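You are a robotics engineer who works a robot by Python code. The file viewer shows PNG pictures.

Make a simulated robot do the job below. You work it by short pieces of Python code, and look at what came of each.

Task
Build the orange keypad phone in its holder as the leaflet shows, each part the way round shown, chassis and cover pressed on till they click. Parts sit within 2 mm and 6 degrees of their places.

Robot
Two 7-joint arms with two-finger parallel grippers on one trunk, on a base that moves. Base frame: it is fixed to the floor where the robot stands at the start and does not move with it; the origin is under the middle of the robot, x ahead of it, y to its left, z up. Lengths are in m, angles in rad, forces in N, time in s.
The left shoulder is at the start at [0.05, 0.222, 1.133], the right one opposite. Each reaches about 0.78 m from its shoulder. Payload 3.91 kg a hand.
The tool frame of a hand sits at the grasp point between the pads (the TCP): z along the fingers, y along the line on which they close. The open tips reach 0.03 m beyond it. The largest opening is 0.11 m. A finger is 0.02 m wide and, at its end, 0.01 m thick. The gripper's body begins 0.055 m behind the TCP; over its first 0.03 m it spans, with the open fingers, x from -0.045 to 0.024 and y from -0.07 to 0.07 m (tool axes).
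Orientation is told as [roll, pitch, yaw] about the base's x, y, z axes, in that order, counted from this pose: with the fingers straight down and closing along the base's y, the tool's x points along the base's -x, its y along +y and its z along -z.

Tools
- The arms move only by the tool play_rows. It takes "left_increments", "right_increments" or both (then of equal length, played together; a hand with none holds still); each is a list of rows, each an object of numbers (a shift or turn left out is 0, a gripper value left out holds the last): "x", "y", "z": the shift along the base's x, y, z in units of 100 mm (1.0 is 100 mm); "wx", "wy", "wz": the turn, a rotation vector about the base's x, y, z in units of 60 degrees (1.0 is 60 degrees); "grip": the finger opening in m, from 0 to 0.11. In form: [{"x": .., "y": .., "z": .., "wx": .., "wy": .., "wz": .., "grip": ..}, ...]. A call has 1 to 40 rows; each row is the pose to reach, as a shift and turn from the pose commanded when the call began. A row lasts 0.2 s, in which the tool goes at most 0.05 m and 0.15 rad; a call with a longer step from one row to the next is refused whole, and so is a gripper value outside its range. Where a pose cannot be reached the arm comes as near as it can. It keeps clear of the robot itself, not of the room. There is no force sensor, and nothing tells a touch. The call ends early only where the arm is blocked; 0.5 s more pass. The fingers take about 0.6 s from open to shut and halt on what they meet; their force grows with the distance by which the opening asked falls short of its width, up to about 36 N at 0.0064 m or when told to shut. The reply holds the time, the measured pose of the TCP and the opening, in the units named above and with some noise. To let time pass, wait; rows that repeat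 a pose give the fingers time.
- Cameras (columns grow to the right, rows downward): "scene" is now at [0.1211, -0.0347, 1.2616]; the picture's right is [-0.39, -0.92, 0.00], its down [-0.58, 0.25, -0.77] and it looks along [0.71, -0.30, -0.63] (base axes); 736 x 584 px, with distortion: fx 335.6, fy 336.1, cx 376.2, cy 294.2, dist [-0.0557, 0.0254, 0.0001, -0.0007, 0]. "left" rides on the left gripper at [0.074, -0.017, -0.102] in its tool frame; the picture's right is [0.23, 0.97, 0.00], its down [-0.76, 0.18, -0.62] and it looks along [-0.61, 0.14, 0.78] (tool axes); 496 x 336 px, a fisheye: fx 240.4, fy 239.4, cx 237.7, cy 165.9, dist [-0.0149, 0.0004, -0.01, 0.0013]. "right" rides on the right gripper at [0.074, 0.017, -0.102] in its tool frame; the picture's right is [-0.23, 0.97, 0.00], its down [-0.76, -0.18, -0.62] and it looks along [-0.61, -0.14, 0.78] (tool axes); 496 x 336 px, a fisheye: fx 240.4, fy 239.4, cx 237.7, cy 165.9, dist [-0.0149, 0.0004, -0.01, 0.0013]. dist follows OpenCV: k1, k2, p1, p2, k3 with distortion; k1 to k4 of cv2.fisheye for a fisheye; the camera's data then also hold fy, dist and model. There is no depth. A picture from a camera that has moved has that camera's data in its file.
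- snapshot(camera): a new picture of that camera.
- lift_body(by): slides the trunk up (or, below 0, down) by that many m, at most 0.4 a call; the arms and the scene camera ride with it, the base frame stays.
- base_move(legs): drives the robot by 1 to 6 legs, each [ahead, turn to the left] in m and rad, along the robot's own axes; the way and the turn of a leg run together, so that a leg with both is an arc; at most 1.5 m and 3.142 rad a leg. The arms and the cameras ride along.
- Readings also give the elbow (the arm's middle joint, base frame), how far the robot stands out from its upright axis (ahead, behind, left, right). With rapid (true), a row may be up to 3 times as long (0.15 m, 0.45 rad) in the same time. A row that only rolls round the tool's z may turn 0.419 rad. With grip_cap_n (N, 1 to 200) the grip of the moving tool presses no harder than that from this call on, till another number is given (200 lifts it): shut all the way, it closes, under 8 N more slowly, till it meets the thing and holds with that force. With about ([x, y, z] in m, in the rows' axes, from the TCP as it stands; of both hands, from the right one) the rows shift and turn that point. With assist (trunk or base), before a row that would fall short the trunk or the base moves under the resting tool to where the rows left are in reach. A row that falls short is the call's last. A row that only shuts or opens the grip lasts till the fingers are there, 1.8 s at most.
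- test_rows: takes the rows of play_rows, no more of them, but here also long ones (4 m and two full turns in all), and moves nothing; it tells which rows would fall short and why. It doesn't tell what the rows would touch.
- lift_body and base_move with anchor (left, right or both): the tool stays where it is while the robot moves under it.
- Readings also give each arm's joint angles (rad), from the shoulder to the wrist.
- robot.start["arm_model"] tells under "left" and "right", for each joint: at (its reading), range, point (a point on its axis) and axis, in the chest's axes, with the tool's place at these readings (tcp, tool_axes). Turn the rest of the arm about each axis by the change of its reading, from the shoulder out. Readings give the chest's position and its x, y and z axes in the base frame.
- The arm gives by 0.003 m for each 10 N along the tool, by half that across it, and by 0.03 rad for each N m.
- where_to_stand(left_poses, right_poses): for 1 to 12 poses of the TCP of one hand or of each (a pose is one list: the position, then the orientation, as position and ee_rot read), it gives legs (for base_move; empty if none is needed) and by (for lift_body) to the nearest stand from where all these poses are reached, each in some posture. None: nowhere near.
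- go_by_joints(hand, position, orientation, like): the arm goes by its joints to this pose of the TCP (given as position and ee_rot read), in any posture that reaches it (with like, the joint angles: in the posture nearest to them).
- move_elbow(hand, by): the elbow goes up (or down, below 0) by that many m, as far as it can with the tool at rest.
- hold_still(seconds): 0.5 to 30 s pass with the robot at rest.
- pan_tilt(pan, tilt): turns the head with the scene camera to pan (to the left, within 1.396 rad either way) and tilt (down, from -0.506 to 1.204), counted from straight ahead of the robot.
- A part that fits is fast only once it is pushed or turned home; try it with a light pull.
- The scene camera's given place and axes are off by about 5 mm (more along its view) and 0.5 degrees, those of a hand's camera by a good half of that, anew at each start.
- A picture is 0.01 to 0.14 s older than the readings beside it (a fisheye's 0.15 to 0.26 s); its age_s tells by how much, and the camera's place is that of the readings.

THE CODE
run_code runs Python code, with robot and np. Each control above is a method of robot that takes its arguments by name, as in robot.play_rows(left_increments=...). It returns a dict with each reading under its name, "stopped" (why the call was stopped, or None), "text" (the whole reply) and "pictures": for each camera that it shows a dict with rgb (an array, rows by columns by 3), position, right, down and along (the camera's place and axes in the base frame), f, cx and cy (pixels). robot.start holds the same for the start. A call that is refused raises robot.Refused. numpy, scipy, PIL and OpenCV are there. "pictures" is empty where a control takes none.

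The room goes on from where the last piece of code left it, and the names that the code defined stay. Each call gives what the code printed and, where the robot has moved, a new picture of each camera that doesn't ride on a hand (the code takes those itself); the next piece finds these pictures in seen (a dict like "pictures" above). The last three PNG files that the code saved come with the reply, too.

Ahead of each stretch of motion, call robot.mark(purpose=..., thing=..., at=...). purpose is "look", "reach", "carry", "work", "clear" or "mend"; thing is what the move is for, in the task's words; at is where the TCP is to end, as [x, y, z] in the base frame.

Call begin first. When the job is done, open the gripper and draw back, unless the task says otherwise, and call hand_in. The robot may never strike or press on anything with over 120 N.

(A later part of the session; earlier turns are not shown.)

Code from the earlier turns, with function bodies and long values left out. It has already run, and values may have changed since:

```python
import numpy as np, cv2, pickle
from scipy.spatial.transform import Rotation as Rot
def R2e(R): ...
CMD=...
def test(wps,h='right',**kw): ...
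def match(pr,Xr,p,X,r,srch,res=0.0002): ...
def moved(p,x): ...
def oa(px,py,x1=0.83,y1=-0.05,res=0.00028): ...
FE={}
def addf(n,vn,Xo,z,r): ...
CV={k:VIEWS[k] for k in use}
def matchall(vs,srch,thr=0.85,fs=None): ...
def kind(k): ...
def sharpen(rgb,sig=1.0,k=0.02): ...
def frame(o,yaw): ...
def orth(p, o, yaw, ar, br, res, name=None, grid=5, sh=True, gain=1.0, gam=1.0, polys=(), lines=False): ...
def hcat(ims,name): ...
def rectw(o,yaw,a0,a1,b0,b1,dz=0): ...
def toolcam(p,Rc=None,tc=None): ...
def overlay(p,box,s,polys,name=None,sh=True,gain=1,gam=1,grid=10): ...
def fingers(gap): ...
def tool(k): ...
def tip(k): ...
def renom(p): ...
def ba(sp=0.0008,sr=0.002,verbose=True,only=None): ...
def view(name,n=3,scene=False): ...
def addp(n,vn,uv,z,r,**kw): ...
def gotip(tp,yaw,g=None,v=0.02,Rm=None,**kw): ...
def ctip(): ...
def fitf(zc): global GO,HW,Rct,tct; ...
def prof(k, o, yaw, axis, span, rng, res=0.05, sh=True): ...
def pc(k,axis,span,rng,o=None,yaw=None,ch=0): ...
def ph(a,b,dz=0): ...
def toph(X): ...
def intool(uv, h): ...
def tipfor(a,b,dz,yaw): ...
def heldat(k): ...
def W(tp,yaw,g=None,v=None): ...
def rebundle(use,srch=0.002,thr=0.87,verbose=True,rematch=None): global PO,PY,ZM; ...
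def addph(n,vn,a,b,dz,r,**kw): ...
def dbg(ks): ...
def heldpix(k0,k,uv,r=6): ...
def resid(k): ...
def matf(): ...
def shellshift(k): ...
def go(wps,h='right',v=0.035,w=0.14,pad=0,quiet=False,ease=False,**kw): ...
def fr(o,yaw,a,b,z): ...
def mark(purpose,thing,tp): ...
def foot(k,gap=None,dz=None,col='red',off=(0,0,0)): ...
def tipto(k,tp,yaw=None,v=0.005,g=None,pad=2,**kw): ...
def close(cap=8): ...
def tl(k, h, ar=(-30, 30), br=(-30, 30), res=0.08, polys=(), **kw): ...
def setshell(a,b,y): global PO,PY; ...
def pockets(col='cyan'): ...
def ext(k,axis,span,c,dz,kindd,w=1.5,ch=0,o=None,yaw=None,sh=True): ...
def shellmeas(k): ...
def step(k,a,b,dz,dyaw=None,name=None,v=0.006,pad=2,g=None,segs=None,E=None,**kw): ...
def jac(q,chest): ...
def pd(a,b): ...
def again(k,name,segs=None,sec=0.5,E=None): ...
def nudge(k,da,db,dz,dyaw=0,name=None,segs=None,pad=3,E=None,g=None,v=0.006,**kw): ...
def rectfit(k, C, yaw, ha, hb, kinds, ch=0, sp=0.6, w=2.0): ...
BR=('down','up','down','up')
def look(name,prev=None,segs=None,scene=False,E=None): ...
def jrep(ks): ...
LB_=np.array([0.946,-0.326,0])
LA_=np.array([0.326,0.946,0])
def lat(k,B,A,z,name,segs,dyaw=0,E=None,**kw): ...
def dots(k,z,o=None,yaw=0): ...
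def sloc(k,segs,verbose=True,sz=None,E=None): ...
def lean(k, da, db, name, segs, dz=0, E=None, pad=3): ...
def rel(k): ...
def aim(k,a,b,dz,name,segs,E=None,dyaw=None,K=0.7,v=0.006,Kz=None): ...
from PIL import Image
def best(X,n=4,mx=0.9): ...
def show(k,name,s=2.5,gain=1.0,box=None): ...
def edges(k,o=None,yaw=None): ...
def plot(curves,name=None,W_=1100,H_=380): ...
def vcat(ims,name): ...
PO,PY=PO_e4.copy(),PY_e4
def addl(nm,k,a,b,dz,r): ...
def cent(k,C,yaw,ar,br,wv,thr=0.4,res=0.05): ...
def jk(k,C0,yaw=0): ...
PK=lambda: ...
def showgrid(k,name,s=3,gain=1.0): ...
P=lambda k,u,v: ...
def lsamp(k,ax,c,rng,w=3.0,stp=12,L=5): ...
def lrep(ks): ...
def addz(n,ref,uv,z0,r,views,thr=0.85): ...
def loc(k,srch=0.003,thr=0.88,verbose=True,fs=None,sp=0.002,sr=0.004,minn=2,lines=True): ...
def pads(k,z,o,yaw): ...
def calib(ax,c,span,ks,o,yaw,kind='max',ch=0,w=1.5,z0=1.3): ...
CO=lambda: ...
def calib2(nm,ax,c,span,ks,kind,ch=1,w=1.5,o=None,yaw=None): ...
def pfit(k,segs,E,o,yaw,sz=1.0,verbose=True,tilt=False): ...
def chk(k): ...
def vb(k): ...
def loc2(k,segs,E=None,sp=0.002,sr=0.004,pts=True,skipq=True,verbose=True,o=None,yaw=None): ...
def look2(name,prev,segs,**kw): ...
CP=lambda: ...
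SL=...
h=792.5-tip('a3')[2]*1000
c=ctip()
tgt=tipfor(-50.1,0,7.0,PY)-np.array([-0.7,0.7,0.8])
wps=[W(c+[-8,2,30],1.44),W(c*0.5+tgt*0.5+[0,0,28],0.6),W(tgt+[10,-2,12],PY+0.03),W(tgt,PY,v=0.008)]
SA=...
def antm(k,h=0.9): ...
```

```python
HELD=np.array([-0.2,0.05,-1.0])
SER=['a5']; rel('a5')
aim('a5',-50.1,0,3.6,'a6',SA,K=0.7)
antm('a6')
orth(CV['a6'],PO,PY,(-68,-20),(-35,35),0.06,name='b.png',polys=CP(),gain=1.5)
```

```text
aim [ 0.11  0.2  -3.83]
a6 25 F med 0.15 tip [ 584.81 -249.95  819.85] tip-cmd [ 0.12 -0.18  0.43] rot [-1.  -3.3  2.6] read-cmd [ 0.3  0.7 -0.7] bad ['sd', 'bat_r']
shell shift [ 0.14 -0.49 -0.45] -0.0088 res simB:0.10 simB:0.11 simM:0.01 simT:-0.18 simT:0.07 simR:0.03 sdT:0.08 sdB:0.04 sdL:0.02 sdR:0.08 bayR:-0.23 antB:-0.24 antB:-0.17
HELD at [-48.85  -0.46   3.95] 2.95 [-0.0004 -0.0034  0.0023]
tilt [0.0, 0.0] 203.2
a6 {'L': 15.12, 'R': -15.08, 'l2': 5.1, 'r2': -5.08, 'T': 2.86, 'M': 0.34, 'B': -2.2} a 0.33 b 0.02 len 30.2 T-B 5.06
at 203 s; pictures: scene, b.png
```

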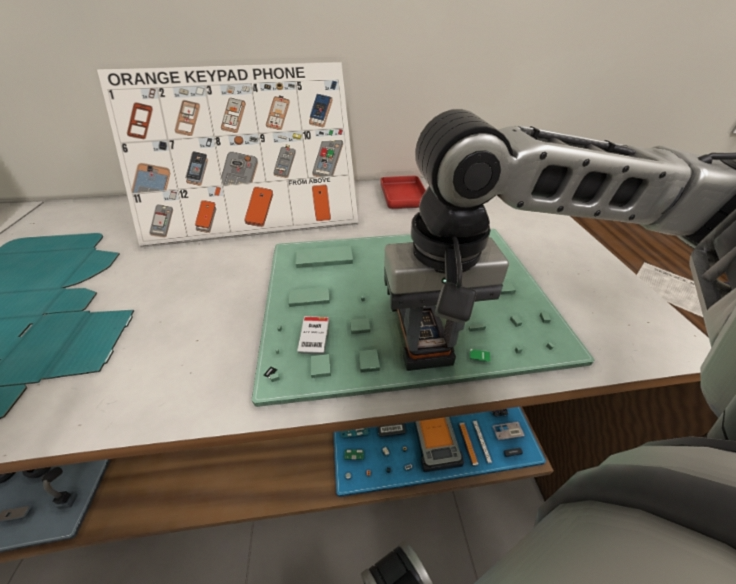

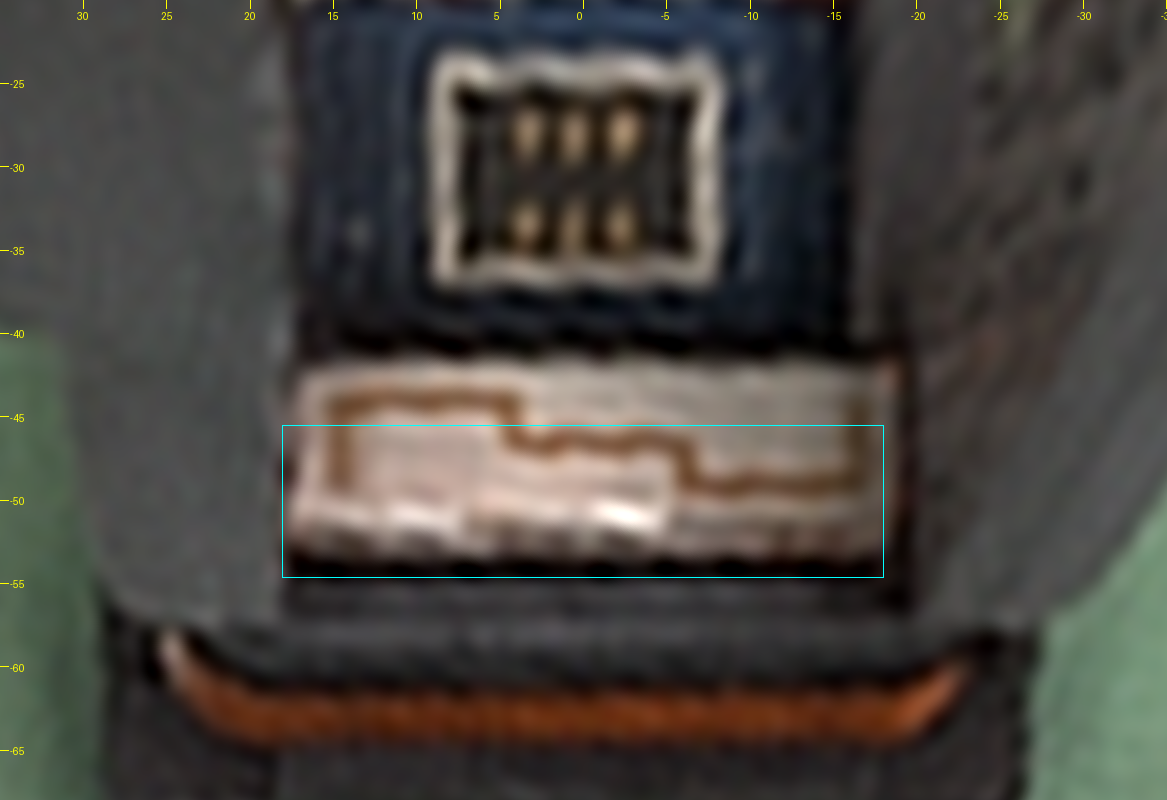

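```python
print(LB_,LA_)
nudge('a6',-1.1,0.3,-1.06,name='a7',segs=SA,v=0.02)
antm('a7')
orth(CV['a7'],PO,PY,(-68,-20),(-35,35),0.06,name='b.png',polys=CP(),gain=1.5)
```

```text
[ 0.946 -0.326  0.   ] [0.326 0.946 0.   ]
t 204.1 stop None err [-0.4  1.1 -0.6] rerr [-0.001 -0.001  0.004] gap 0.0353 q [ 1.37  1.19 -1.21  2.38  1.64 -1.74  1.6 ] chest z 1.0071 tilt [0.0, 0.0]
a7 25 F med 0.16 tip [ 583.96 -249.71  819.1 ] tip-cmd [ 0.3  -0.43  0.74] rot [-0.3 -4.5  2.4] read-cmd [-0.4  1.1 -0.6] bad ['sd', 'q5']
shell shift [ 0.01 -0.47 -0.34] -0.0077 res simB:0.07 simB:0.05 simM:0.04 simT:-0.13 simT:-0.01 simR:0.04 sdT:0.11 sdB:0.11 sdL:0.04 sdR:0.02 bayR:-0.22 antB:-0.74 antB:-0.77
HELD at [-49.59  -0.34   3.1 ] 2.1 [ 0.0005 -0.0045  0.001 ]
a7 {'L': 15.14, 'R': -15.14, 'l2': 4.8, 'r2': -5.16, 'T': 3.22, 'M': 0.68, 'B': -1.92} a 0.66 b 0.0 len 30.28 T-B 5.14
at 204 s; pictures: scene, b.png
```

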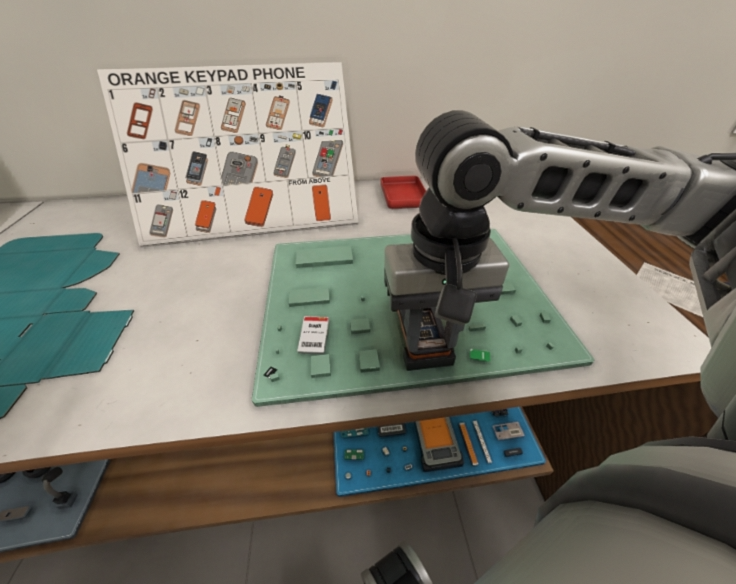

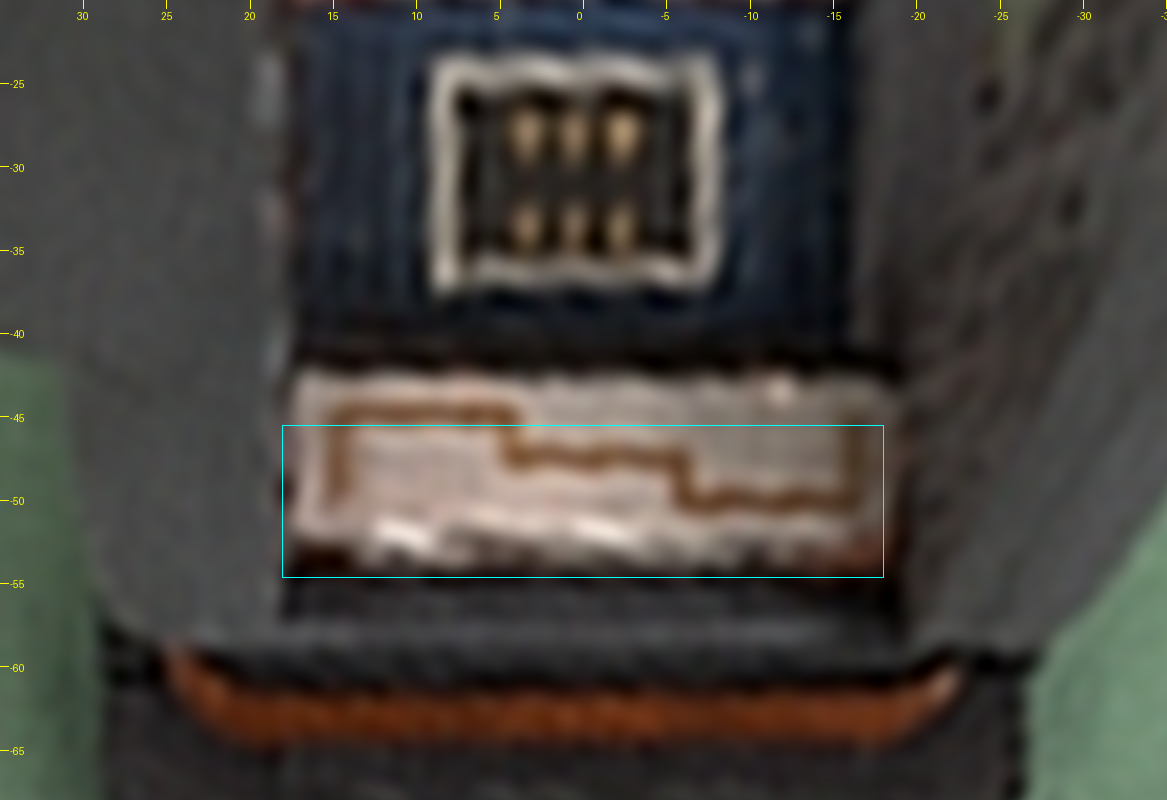

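```python
SA2=SA[:-2]
lat('a7',-1.0,0,-1.06,'a8',SA2,v=0.02)
antm('a8')
orth(CV['a8'],PO,PY,(-68,-20),(-35,35),0.06,name='b.png',polys=CP(),gain=1.5)
```

```text
t 205.0 stop None err [ 1.3  0.4 -1.6] rerr [-0.003  0.001  0.006] gap 0.0353 q [ 1.36  1.19 -1.22  2.39  1.64 -1.74  1.6 ] chest z 1.0071 tilt [0.0, 0.0]
a8 24 F med 0.2 tip [ 582.74 -249.39  817.84] tip-cmd [ 0.03 -0.44  0.54] rot [-0.7 -3.9  2.3] read-cmd [ 1.3  0.4 -1.6] bad ['sd']
shell shift [ 0.07 -0.57 -0.46] -0.0114 res simB:0.06 simB:0.07 simM:0.03 simT:-0.04 simT:-0.15 simR:0.09 sdT:0.06 sdB:-0.02 sdL:0.02 sdR:-0.01 bayR:-0.24
HELD at [-50.91  -0.33   1.95] 0.95 [ 0.     -0.004   0.0046]
  moved B,A,z [-1.26 -0.1  -1.27]
a8 {'L': 15.16, 'R': -15.14, 'l2': 4.78, 'r2': -5.16, 'T': 3.34, 'M': 0.74, 'B': -1.86} a 0.74 b 0.01 len 30.3 T-B 5.2
at 205 s; pictures: scene, b.png
```

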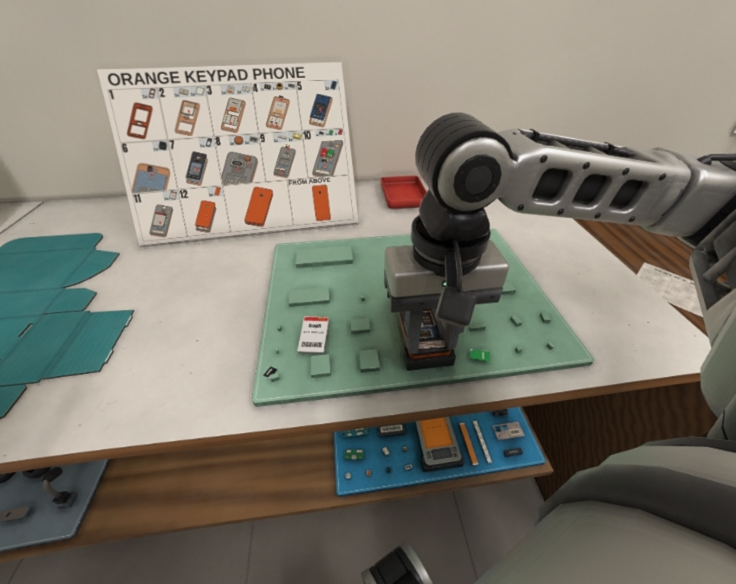

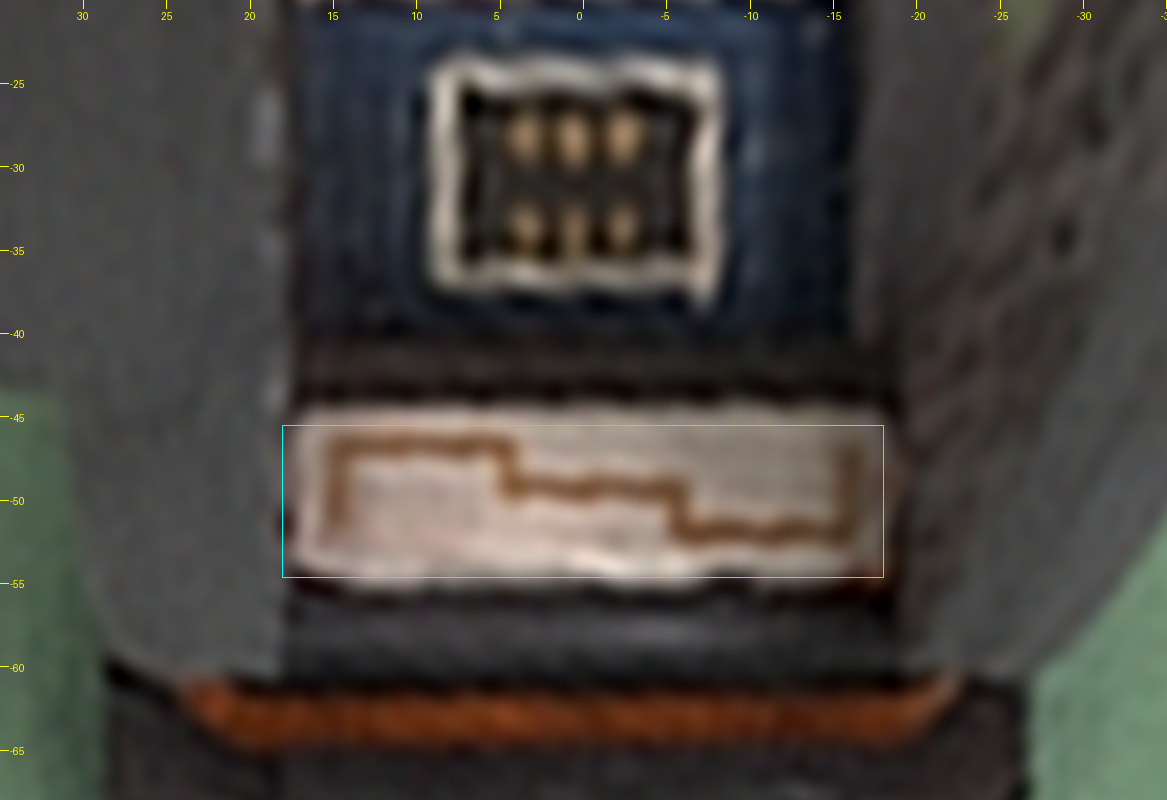

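```python
mark('clear','antenna',ctip()+[0,0,12])
Rm=CMD['right'][1]; c=ctip()
go([W(c,Rm,0.040)],pad=1,grip_cap_n=20,quiet=True)
go([W(c+[0,0,12],Rm)],v=0.008,pad=2)
look('a9','a8'); sloc('a9',SA2)
orth(CV['a9'],PO,PY,(-68,-20),(-35,35),0.06,name='b.png',polys=CP(),gain=1.5)
e=lambda ax,s,c:ext('a9',ax,s,c,0,'min',w=1.5,ch=2)
print(dict(L=e('b',(-52,-48),15),R=e('b',(-52,-48),-15),T=e('a',(7,13),-47.7),M=e('a',(-3,3),-50.2),B=e('a',(-13,-7),-52.7)))
```

```text
t 206.7 stop None err [ 0.2  1.  -1.3] rerr [-0.001 -0.001  0.006] gap 0.0396 q [ 1.39  1.18 -1.19  2.38  1.68 -1.77  1.61] chest z 1.0071 tilt [0.0, 0.0]
a9 25 F med 0.17 tip [ 582.31 -248.11  829.42] tip-cmd [-0.4   0.84  0.12] rot [-0.8 -3.5  3.4] read-cmd [ 0.2  1.  -1.3] bad []
shell shift [ 0.07 -0.56 -0.44] -0.0132 res simB:0.01 simB:0.05 simM:0.07 simT:0.02 simT:-0.13 simR:0.06 sdT:0.07 sdB:-0.05 sdL:0.07 sdR:-0.07 bayR:-0.29
{'L': 14.62, 'R': -15.42, 'T': -47.98, 'M': -50.38, 'B': -52.82}
at 207 s; pictures: scene, b.png
```

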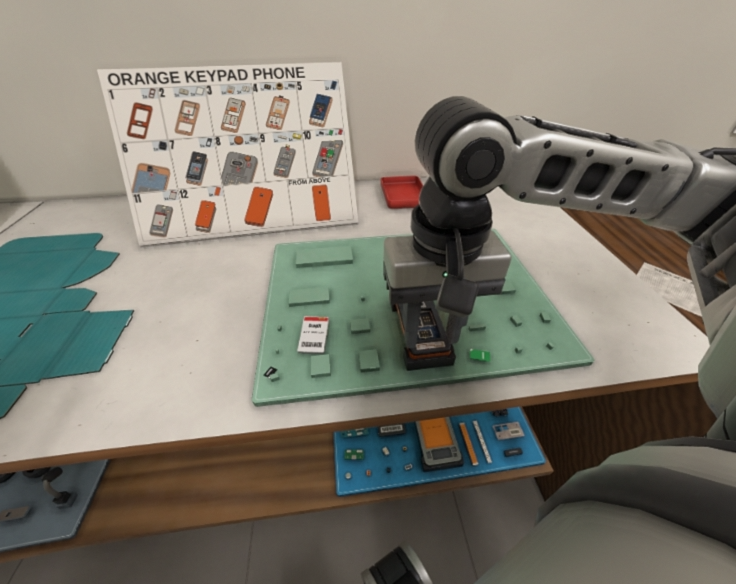

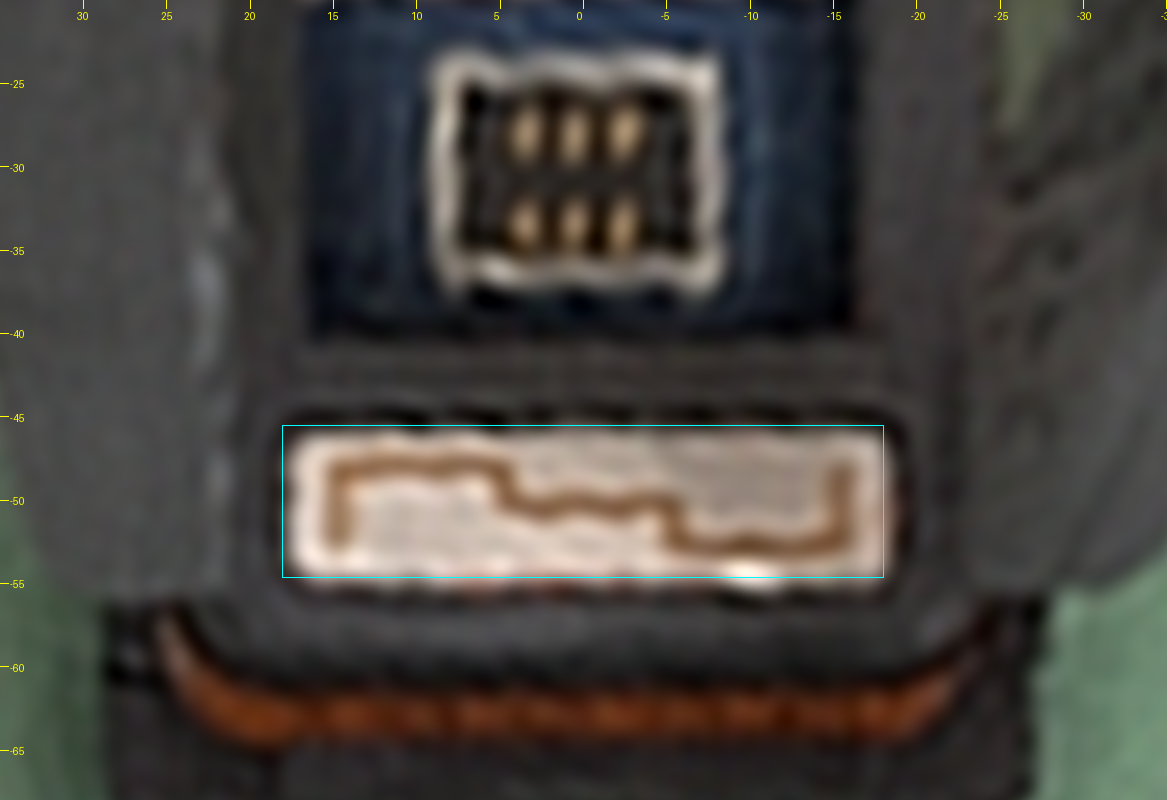

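```python
Cl=np.array([831.5,-421.8,793]); yl=1.15
tg=fr(Cl,yl,5.5,0,807)+np.array([1.5,0,0.3]); mark('reach','yellow LED',tg)
c=ctip()
wps=[W(c+[15,-8,10],PY+0.08),W(c*0.45+tg*0.55+[0,0,24],0.55,0.025),W(tg+[-3,2,12],yl-0.03,0.017),W(tg,yl,0.017,v=0.01)]
print(test(wps)); go(wps,v=0.035,pad=3)
look('l1',None)
showgrid('l1','a.png',2.5)
orth(CV['l1'],Cl/1000,yl,(-30,30),(-35,45),0.07,name='b.png',polys=foot('l1',dz=793))
```

```text
every row is in reach
t 210.0 stop None err [ 1.5  0.6 -1. ] rerr [-0.002 -0.005 -0.001] gap 0.0173 q [ 1.43  1.03 -1.25  1.14  1.42 -1.71 -0.81] chest z 1.0045 tilt [0.0, 0.0]
l1 4 K med 0.31 tip [ 834.29 -416.33  807.04] tip-cmd [-0.95  0.45 -0.26] rot [-5.8 -2.5 -3.1] read-cmd [ 1.5  0.6 -1. ] bad []
at 210 s; pictures: scene, a.png, b.png
```

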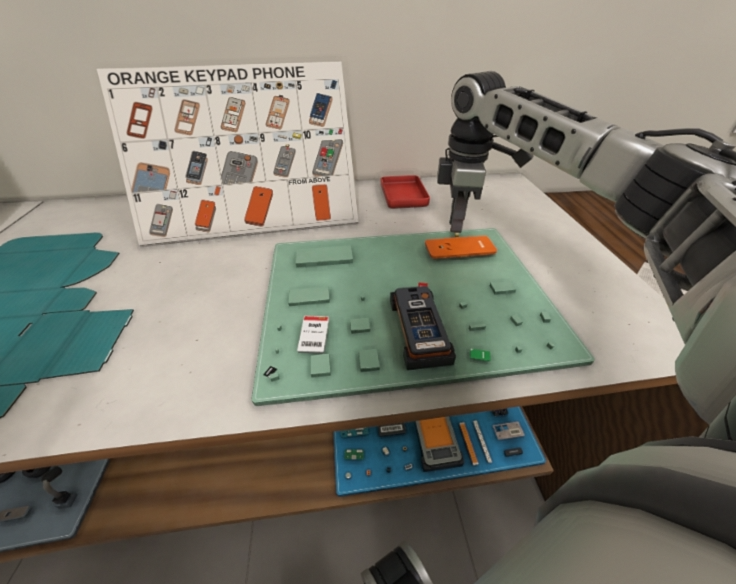

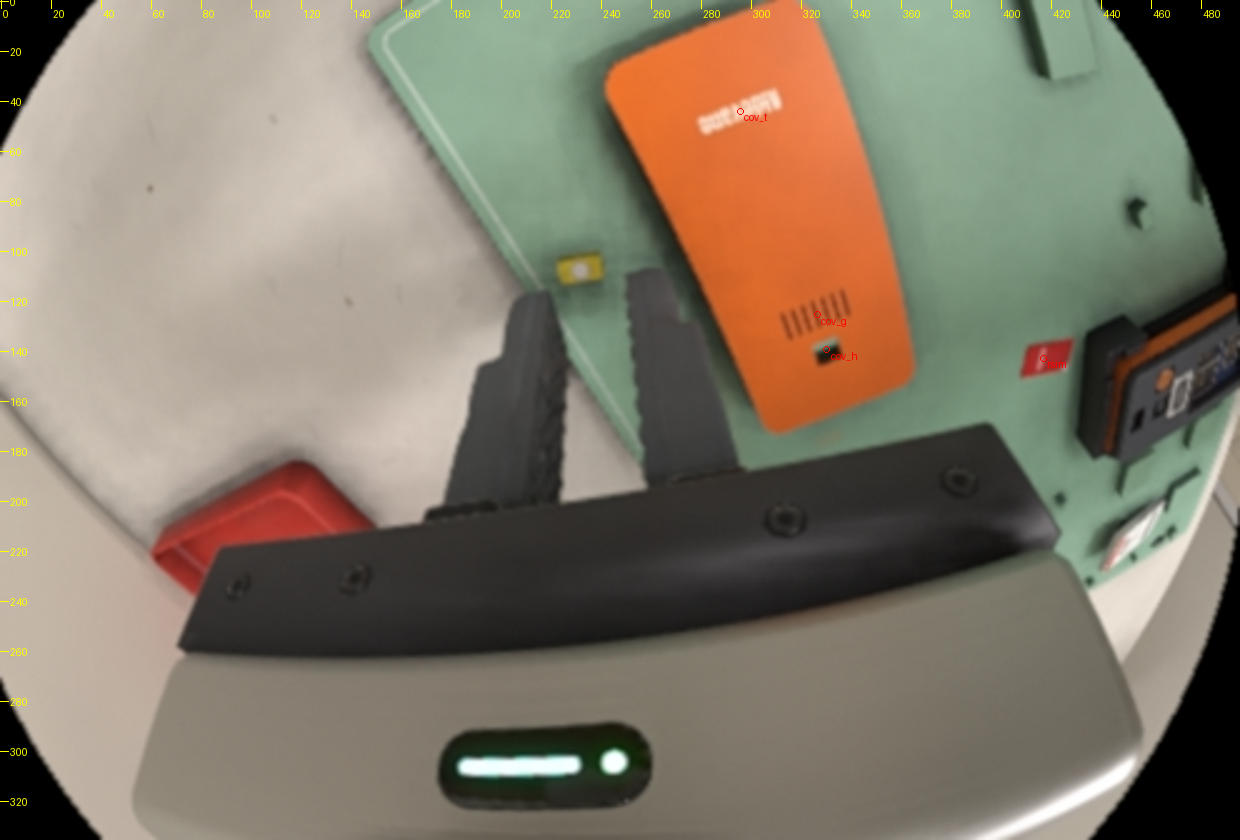

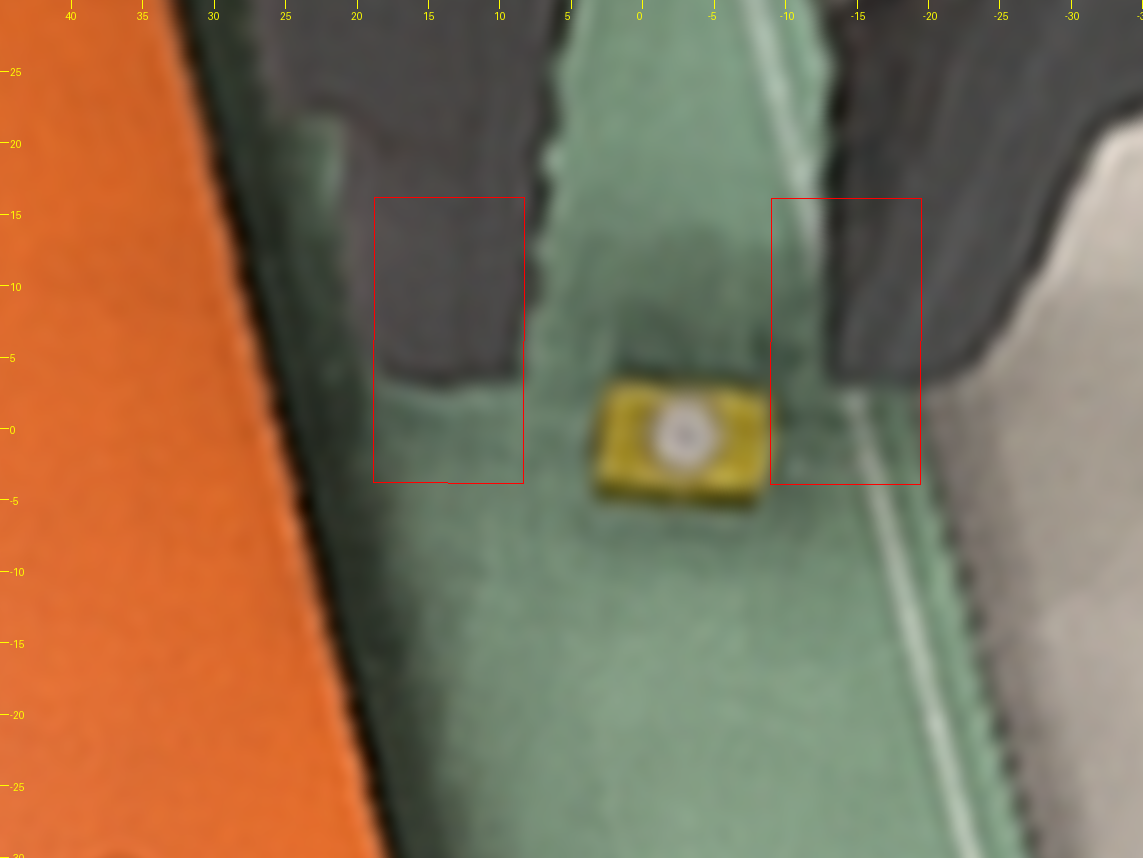

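```python
FE['led']['gone']=True
orth(CV['l1'],PO,PY,(-20,65),(-35,35),0.08,name='b.png',polys=CP(),gain=1.5)
SL2=[('ldT',-4,4),('ldB',-4,4),('ldL',48.5,52),('ldR',48.5,52)]
loc2('l1',SL2)
orth(CV['l1'],PO,PY,(-20,65),(-35,35),0.08,name='c.png',polys=CP(),gain=1.5)
hcat_=Image.new('RGB',(1750,1063)); hcat_.paste(Image.open('b.png'),(0,0)); hcat_.paste(Image.open('c.png'),(875,0)); hcat_.save('b.png')
YW=[0.5,0.5,-1.0]
Cl2,yl2,ha,hb=rectfit('l1',fr(Cl,yl,-0.6,-3.1,792.6),yl-0.064,3.2,5.5,BR,ch=0,w=1.3)
orth(CV['l1'],Cl2/1000,yl2,(-10,10),(-15,15),0.03,name='a.png',polys=[(rectw(Cl2/1000,yl2,-ha,ha,-hb,hb),'cyan')])
```

```text
l1 pts ['rsim', 'cov_h', 'cov_t', 'cov_g'] lines {'K': -0.02, 'ldT': 0.05, 'ldB': 0.41, 'ldL': -0.02, 'ldR': 0.56}
  tip [ 834.31 -416.19  806.88] sdz 0.34 tip-cmd [-0.93  0.59 -0.42] rot [-1.2 -5.   0.1]
l1 C [ 834.24 -423.42  792.6 ] yaw 1.0788 size 7.02 11.58 {'+a': (3.52, 3.5), '-a': (-3.46, -3.56), '+b': (5.97, 5.63), '-b': (-5.82, -5.74)}
at 210 s; pictures: c.png, b.png, a.png
```

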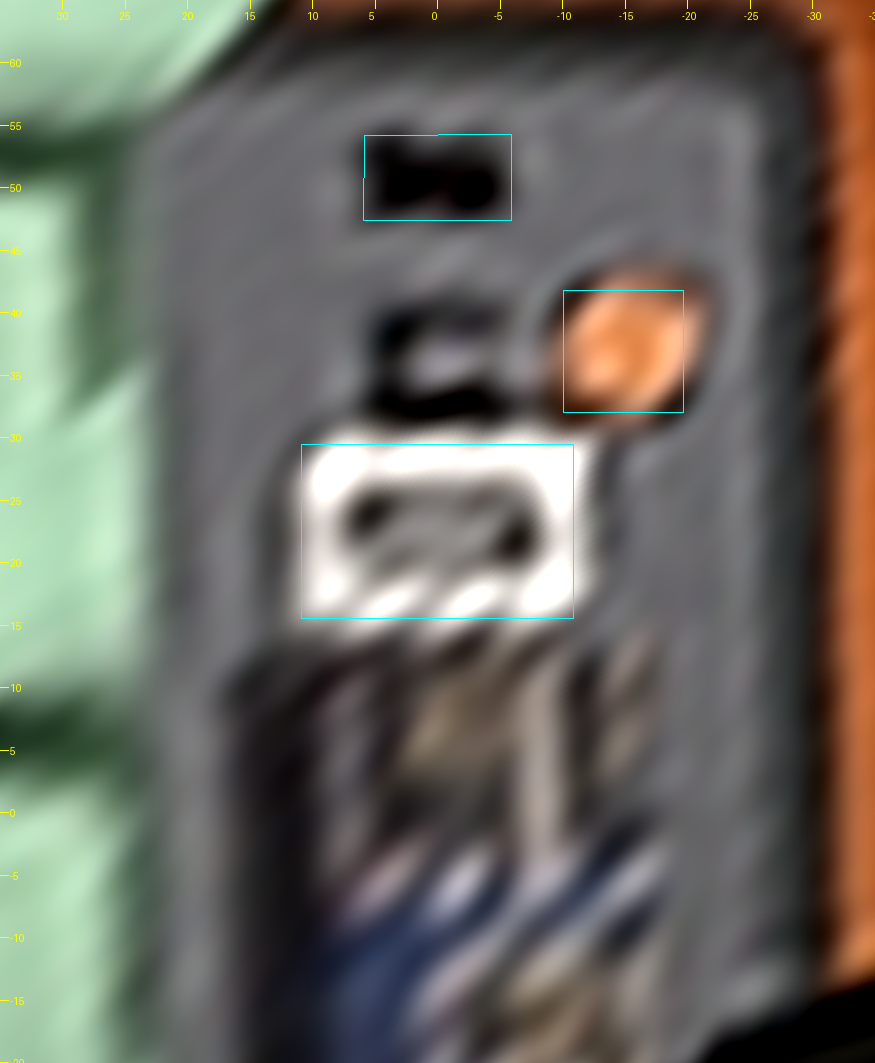

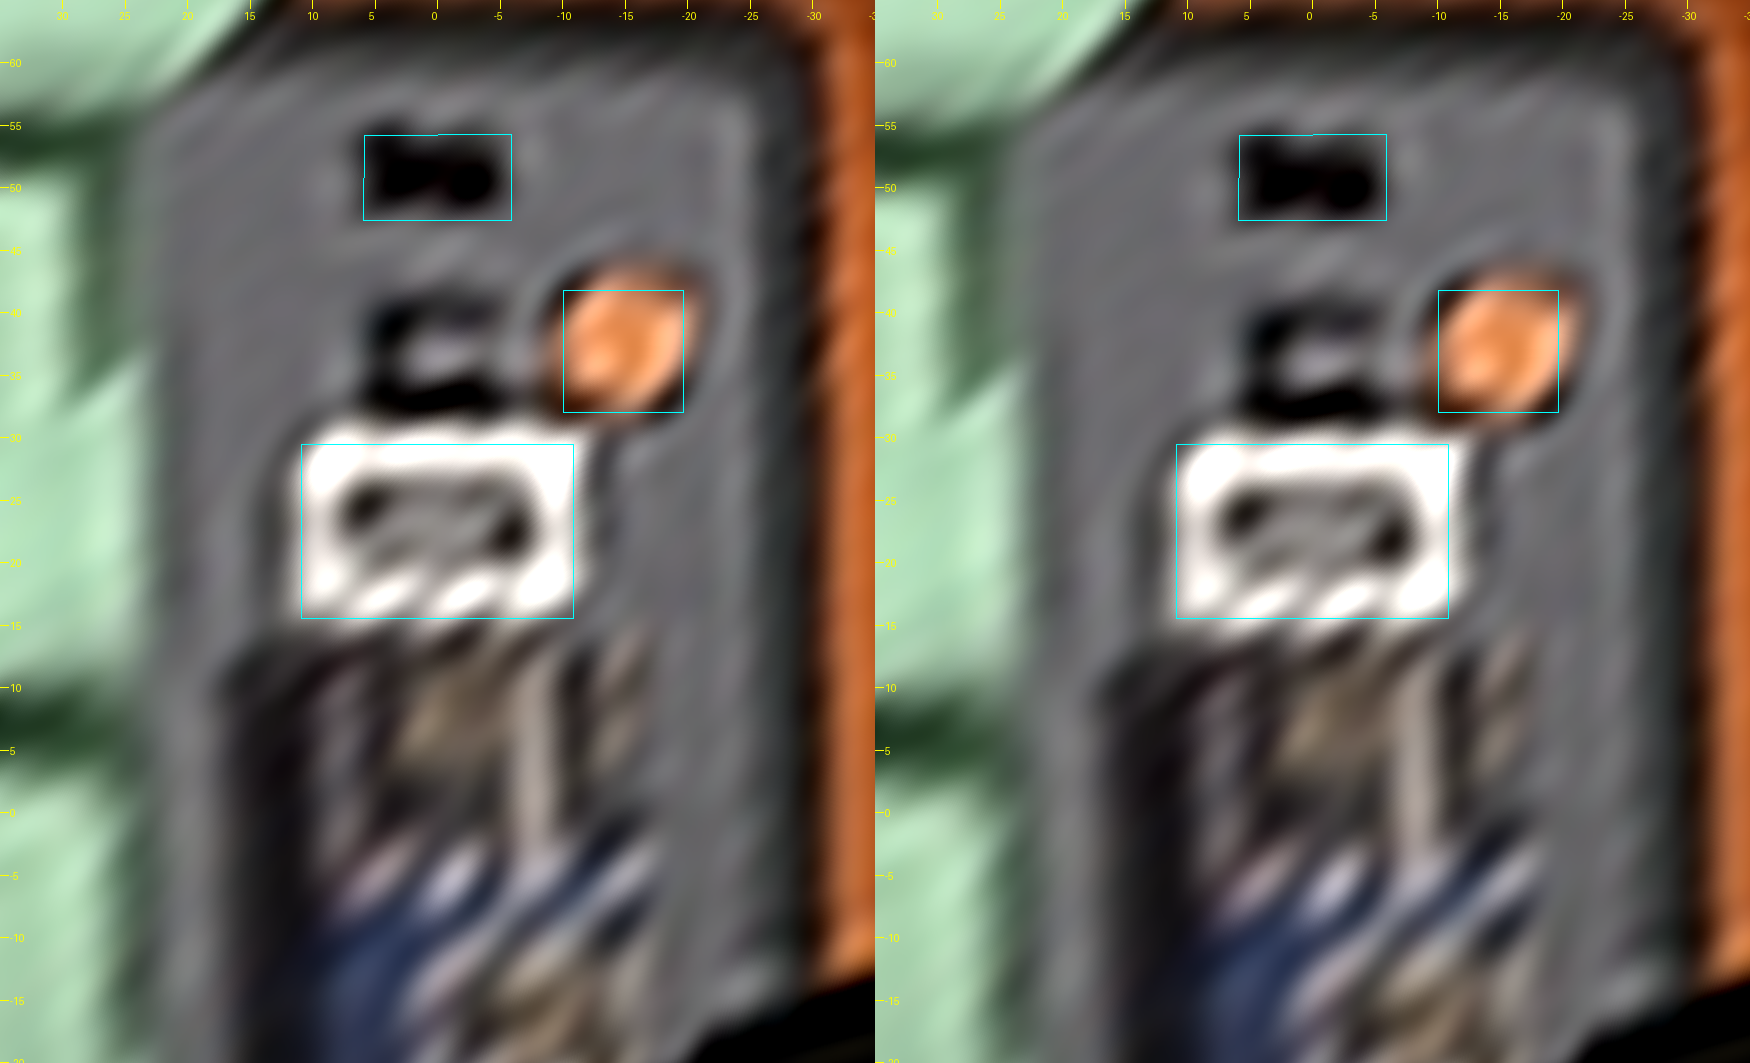

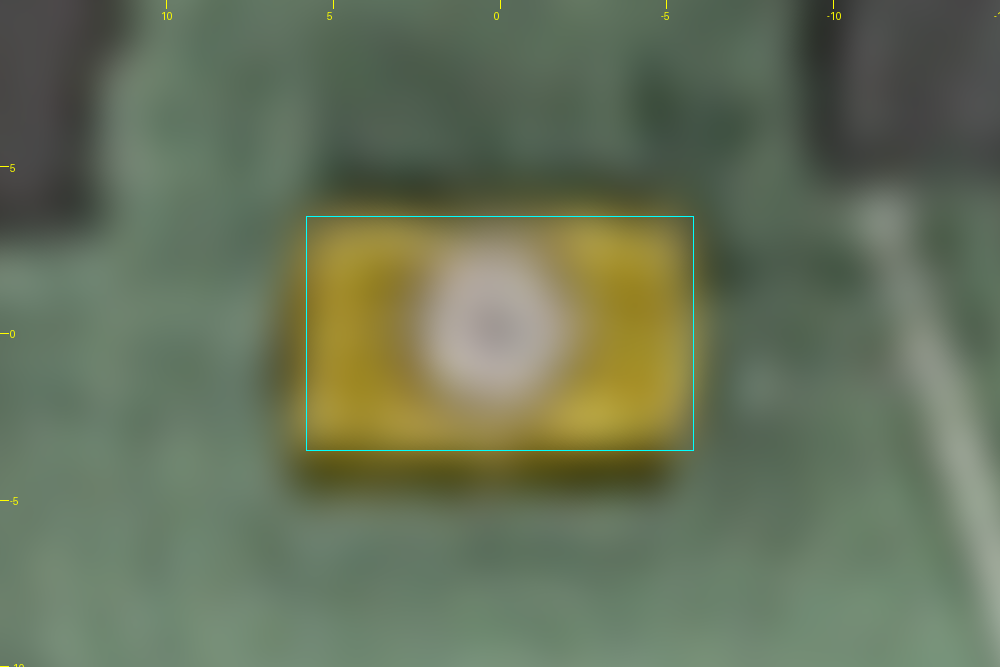

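```python
tg=fr(Cl2,yl2,0.5,0,790.6); mark('reach','yellow LED',tg)
d=tg-tip('l1')*1000; Rn=Rot.from_rotvec([0,0,yl2-R2e(tool('l1')[1])[2]]).as_matrix()@CMD['right'][1]; c=ctip()
go([W(c+d*[1,1,0.4],Rn),W(c+d,Rn,v=0.006)],v=0.01,pad=2)
look2('l2','l1',SL2)
h=792.6-tip('l2')[2]*1000; print(h)
Cl3,yl3,ha,hb=rectfit('l2',Cl2,yl2,3.4,5.7,BR,ch=0,w=1.3)
tl('l2',h,(-12,12),(-20,20),0.04,name='a.png')
rectfit('l2_t',[-0.5,0,h],0,3.4,5.7,BR,ch=0,w=1.3)
```

```text
t 211.1 stop None err [1.5 2.  0.4] rerr [-0.002 -0.004  0.005] gap 0.0173 q [ 1.39  1.04 -1.25  1.14  1.42 -1.68 -0.76] chest z 1.0045 tilt [0.0, 0.0]
l2 pts ['rsim', 'cov_h', 'cov_t', 'cov_g'] lines {'K': -0.02, 'ldT': -0.11, 'ldB': 0.78, 'ldL': -0.03, 'ldR': 0.3}
  tip [ 833.95 -422.32  791.98] sdz 0.31 tip-cmd [-1.45  1.26  0.96] rot [-3.  -4.7  2.7]
0.6187578389919963
l2 C [ 833.68 -423.77  792.6 ] yaw 1.0076 size 7.99 11.89 {'+a': (3.94, 3.7), '-a': (-4.7, -3.64), '+b': (6.03, 5.89), '-b': (-6.09, -5.77)}
l2_t C [-0.82 -0.42  0.62] yaw 0.062 size 6.81 11.92 {'+a': (3.25, 3.63), '-a': (-3.07, -3.67), '+b': (6.2, 5.8), '-b': (-5.97, -5.87)}
at 211 s; pictures: scene, a.png
```

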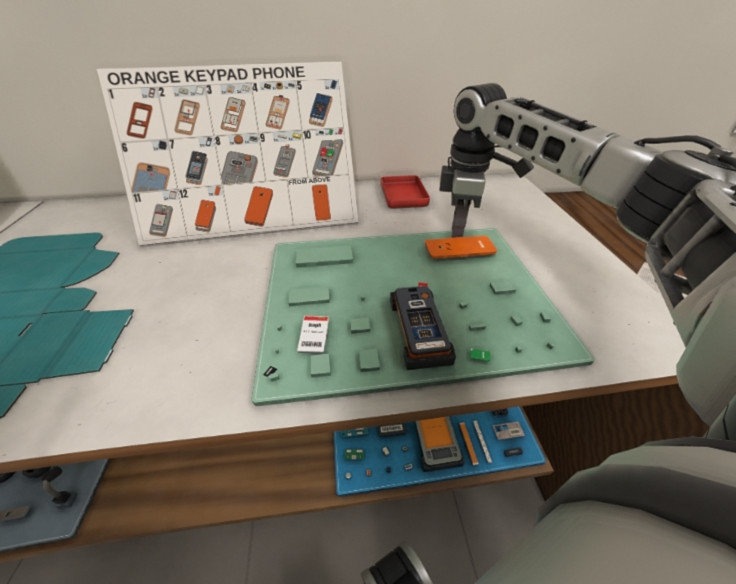

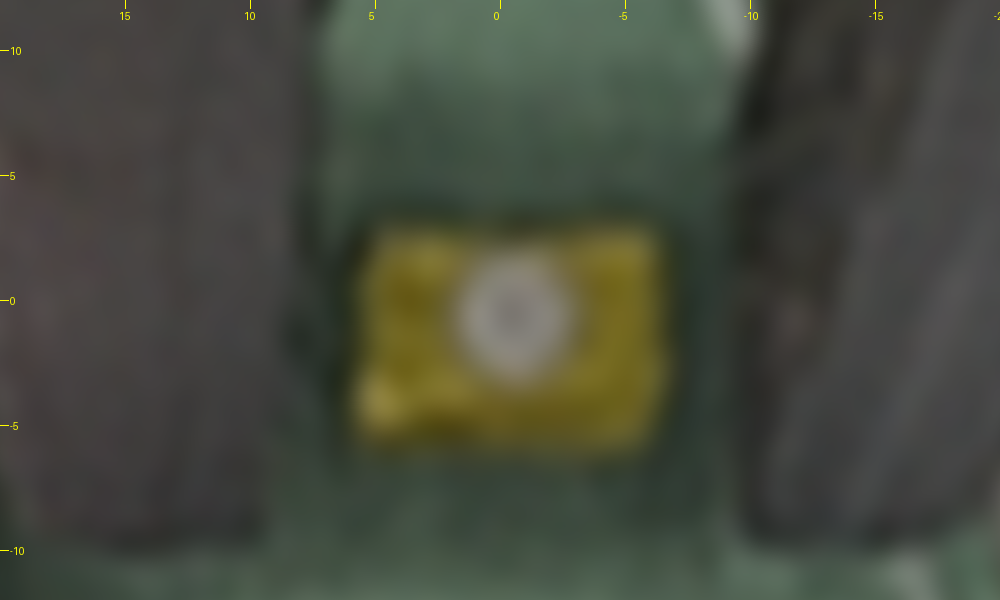

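```python
go([W(ctip()+[0,0,-1.1],CMD['right'][1],0.0138)],v=0.006,pad=2)
look2('l3','l2',SL2)
def ledm(k,h,a0=-0.6,b0=-0.3):
    tl(k,h); a,b,cov=cent(k+'_t',[0,0,h],0,(a0-3.3,a0+3.3),(b0-3.5,b0+3.5),[0,0,1],0.45); print(k,'led disc a %.2f b %.2f'%(a,b),np.sqrt(np.diag(cov)).round(2)); return a,b
h=792.6-tip('l3')[2]*1000; print(h)
ledm('l2',0.62); ledm('l3',h)
tl('l3',h,(-12,12),(-20,20),0.04,name='a.png')
```

```text
t 211.8 stop None err [-0.4  0.1 -0.2] rerr [-0.002 -0.004  0.005] gap 0.0131 q [ 1.39  1.04 -1.25  1.14  1.42 -1.68 -0.76] chest z 1.0045 tilt [0.0, 0.0]
l3 pts ['rsim', 'cov_h', 'cov_t', 'cov_g'] lines {'K': -0.02, 'ldT': -0.14, 'ldB': 0.88, 'ldL': -0.02, 'ldR': 0.26}
  tip [ 834.09 -422.54  790.51] sdz 0.32 tip-cmd [-1.32  1.04  0.58] rot [-3.6 -4.5  2.6]
2.0940946811165304
l2 led disc a -0.66 b -0.54 [1.14 1.03]
l3 led disc a -0.42 b -0.36 [1.21 0.95]
at 212 s; pictures: scene, a.png
```

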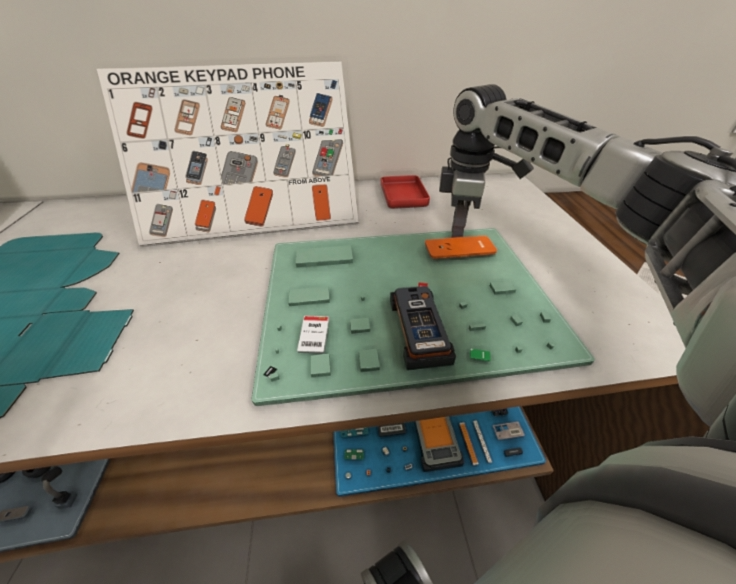

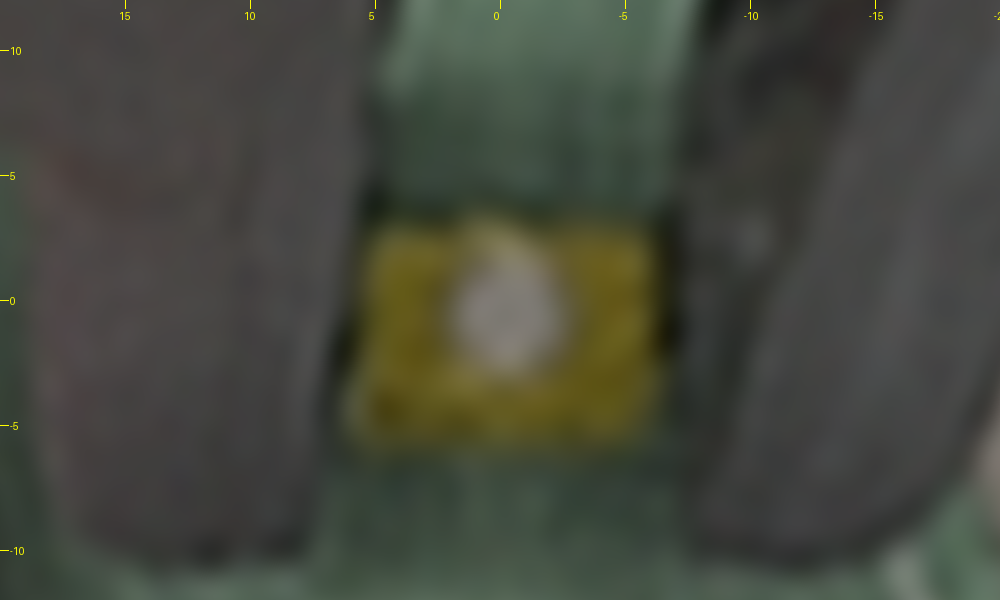

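```python
go([W(ctip(),CMD['right'][1],0.0)],grip_cap_n=3.5,pad=1)
look2('l4','l3',SL2)
ledm('l4',h)
tl('l4',h,(-12,12),(-20,20),0.04,name='a.png')
```

```text
t 212.9 stop None err [-0.4  0.1 -0.3] rerr [-0.002 -0.004  0.005] gap 0.0113 q [ 1.39  1.04 -1.25  1.14  1.42 -1.68 -0.76] chest z 1.0045 tilt [0.0, 0.0]
l4 pts ['rsim', 'cov_h', 'cov_t', 'cov_g'] lines {'K': -0.01, 'ldT': -0.07, 'ldB': 0.54, 'ldL': -0.06, 'ldR': 0.42}
  tip [ 834.04 -422.5   790.08] sdz 0.33 tip-cmd [-1.37  1.08  0.16] rot [-3.3 -4.4  3. ]
l4 led disc a 0.39 b -0.24 [1.1  0.98]
at 213 s; pictures: scene, a.png
```

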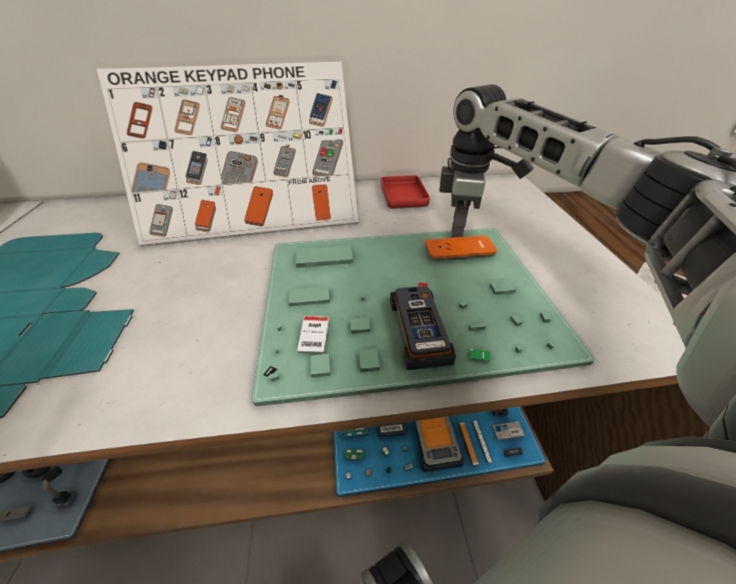

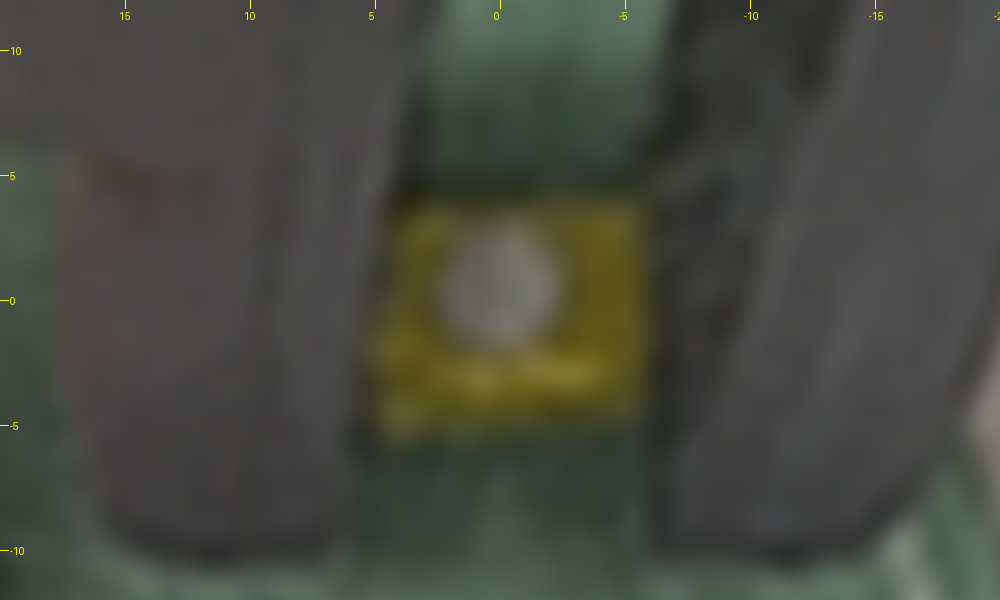

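```python
mark('mend','yellow LED',ctip()+[0,0,1.06])
Rm=CMD['right'][1]; c=ctip()
go([W(c,Rm,0.0148)],grip_cap_n=20,quiet=True)
go([W(c+[0,0,1.06],Rm,0.0148)],v=0.006,pad=2)
look2('l5','l4',SL2)
h=792.6-tip('l5')[2]*1000; print(h)
ledm('l5',h)
tl('l5',h,(-12,12),(-20,20),0.04,name='a.png')
```

```text
t 214.5 stop None err [-0.2  1.6 -0.4] rerr [-0.002 -0.004  0.005] gap 0.0149 q [ 1.39  1.04 -1.25  1.13  1.41 -1.68 -0.76] chest z 1.0045 tilt [0.0, 0.0]
l5 pts ['rsim', 'cov_h', 'cov_t', 'cov_g'] lines {'K': -0.01, 'ldT': -0.06, 'ldB': 0.41, 'ldL': -0.13, 'ldR': 0.51}
  tip [ 834.94 -423.01  791.11] sdz 0.34 tip-cmd [-0.47  0.56  0.13] rot [-3.3 -3.9  2.2]
1.4902939333089762
l5 led disc a -0.55 b 0.73 [1.12 0.95]
at 215 s; pictures: scene, a.png
```

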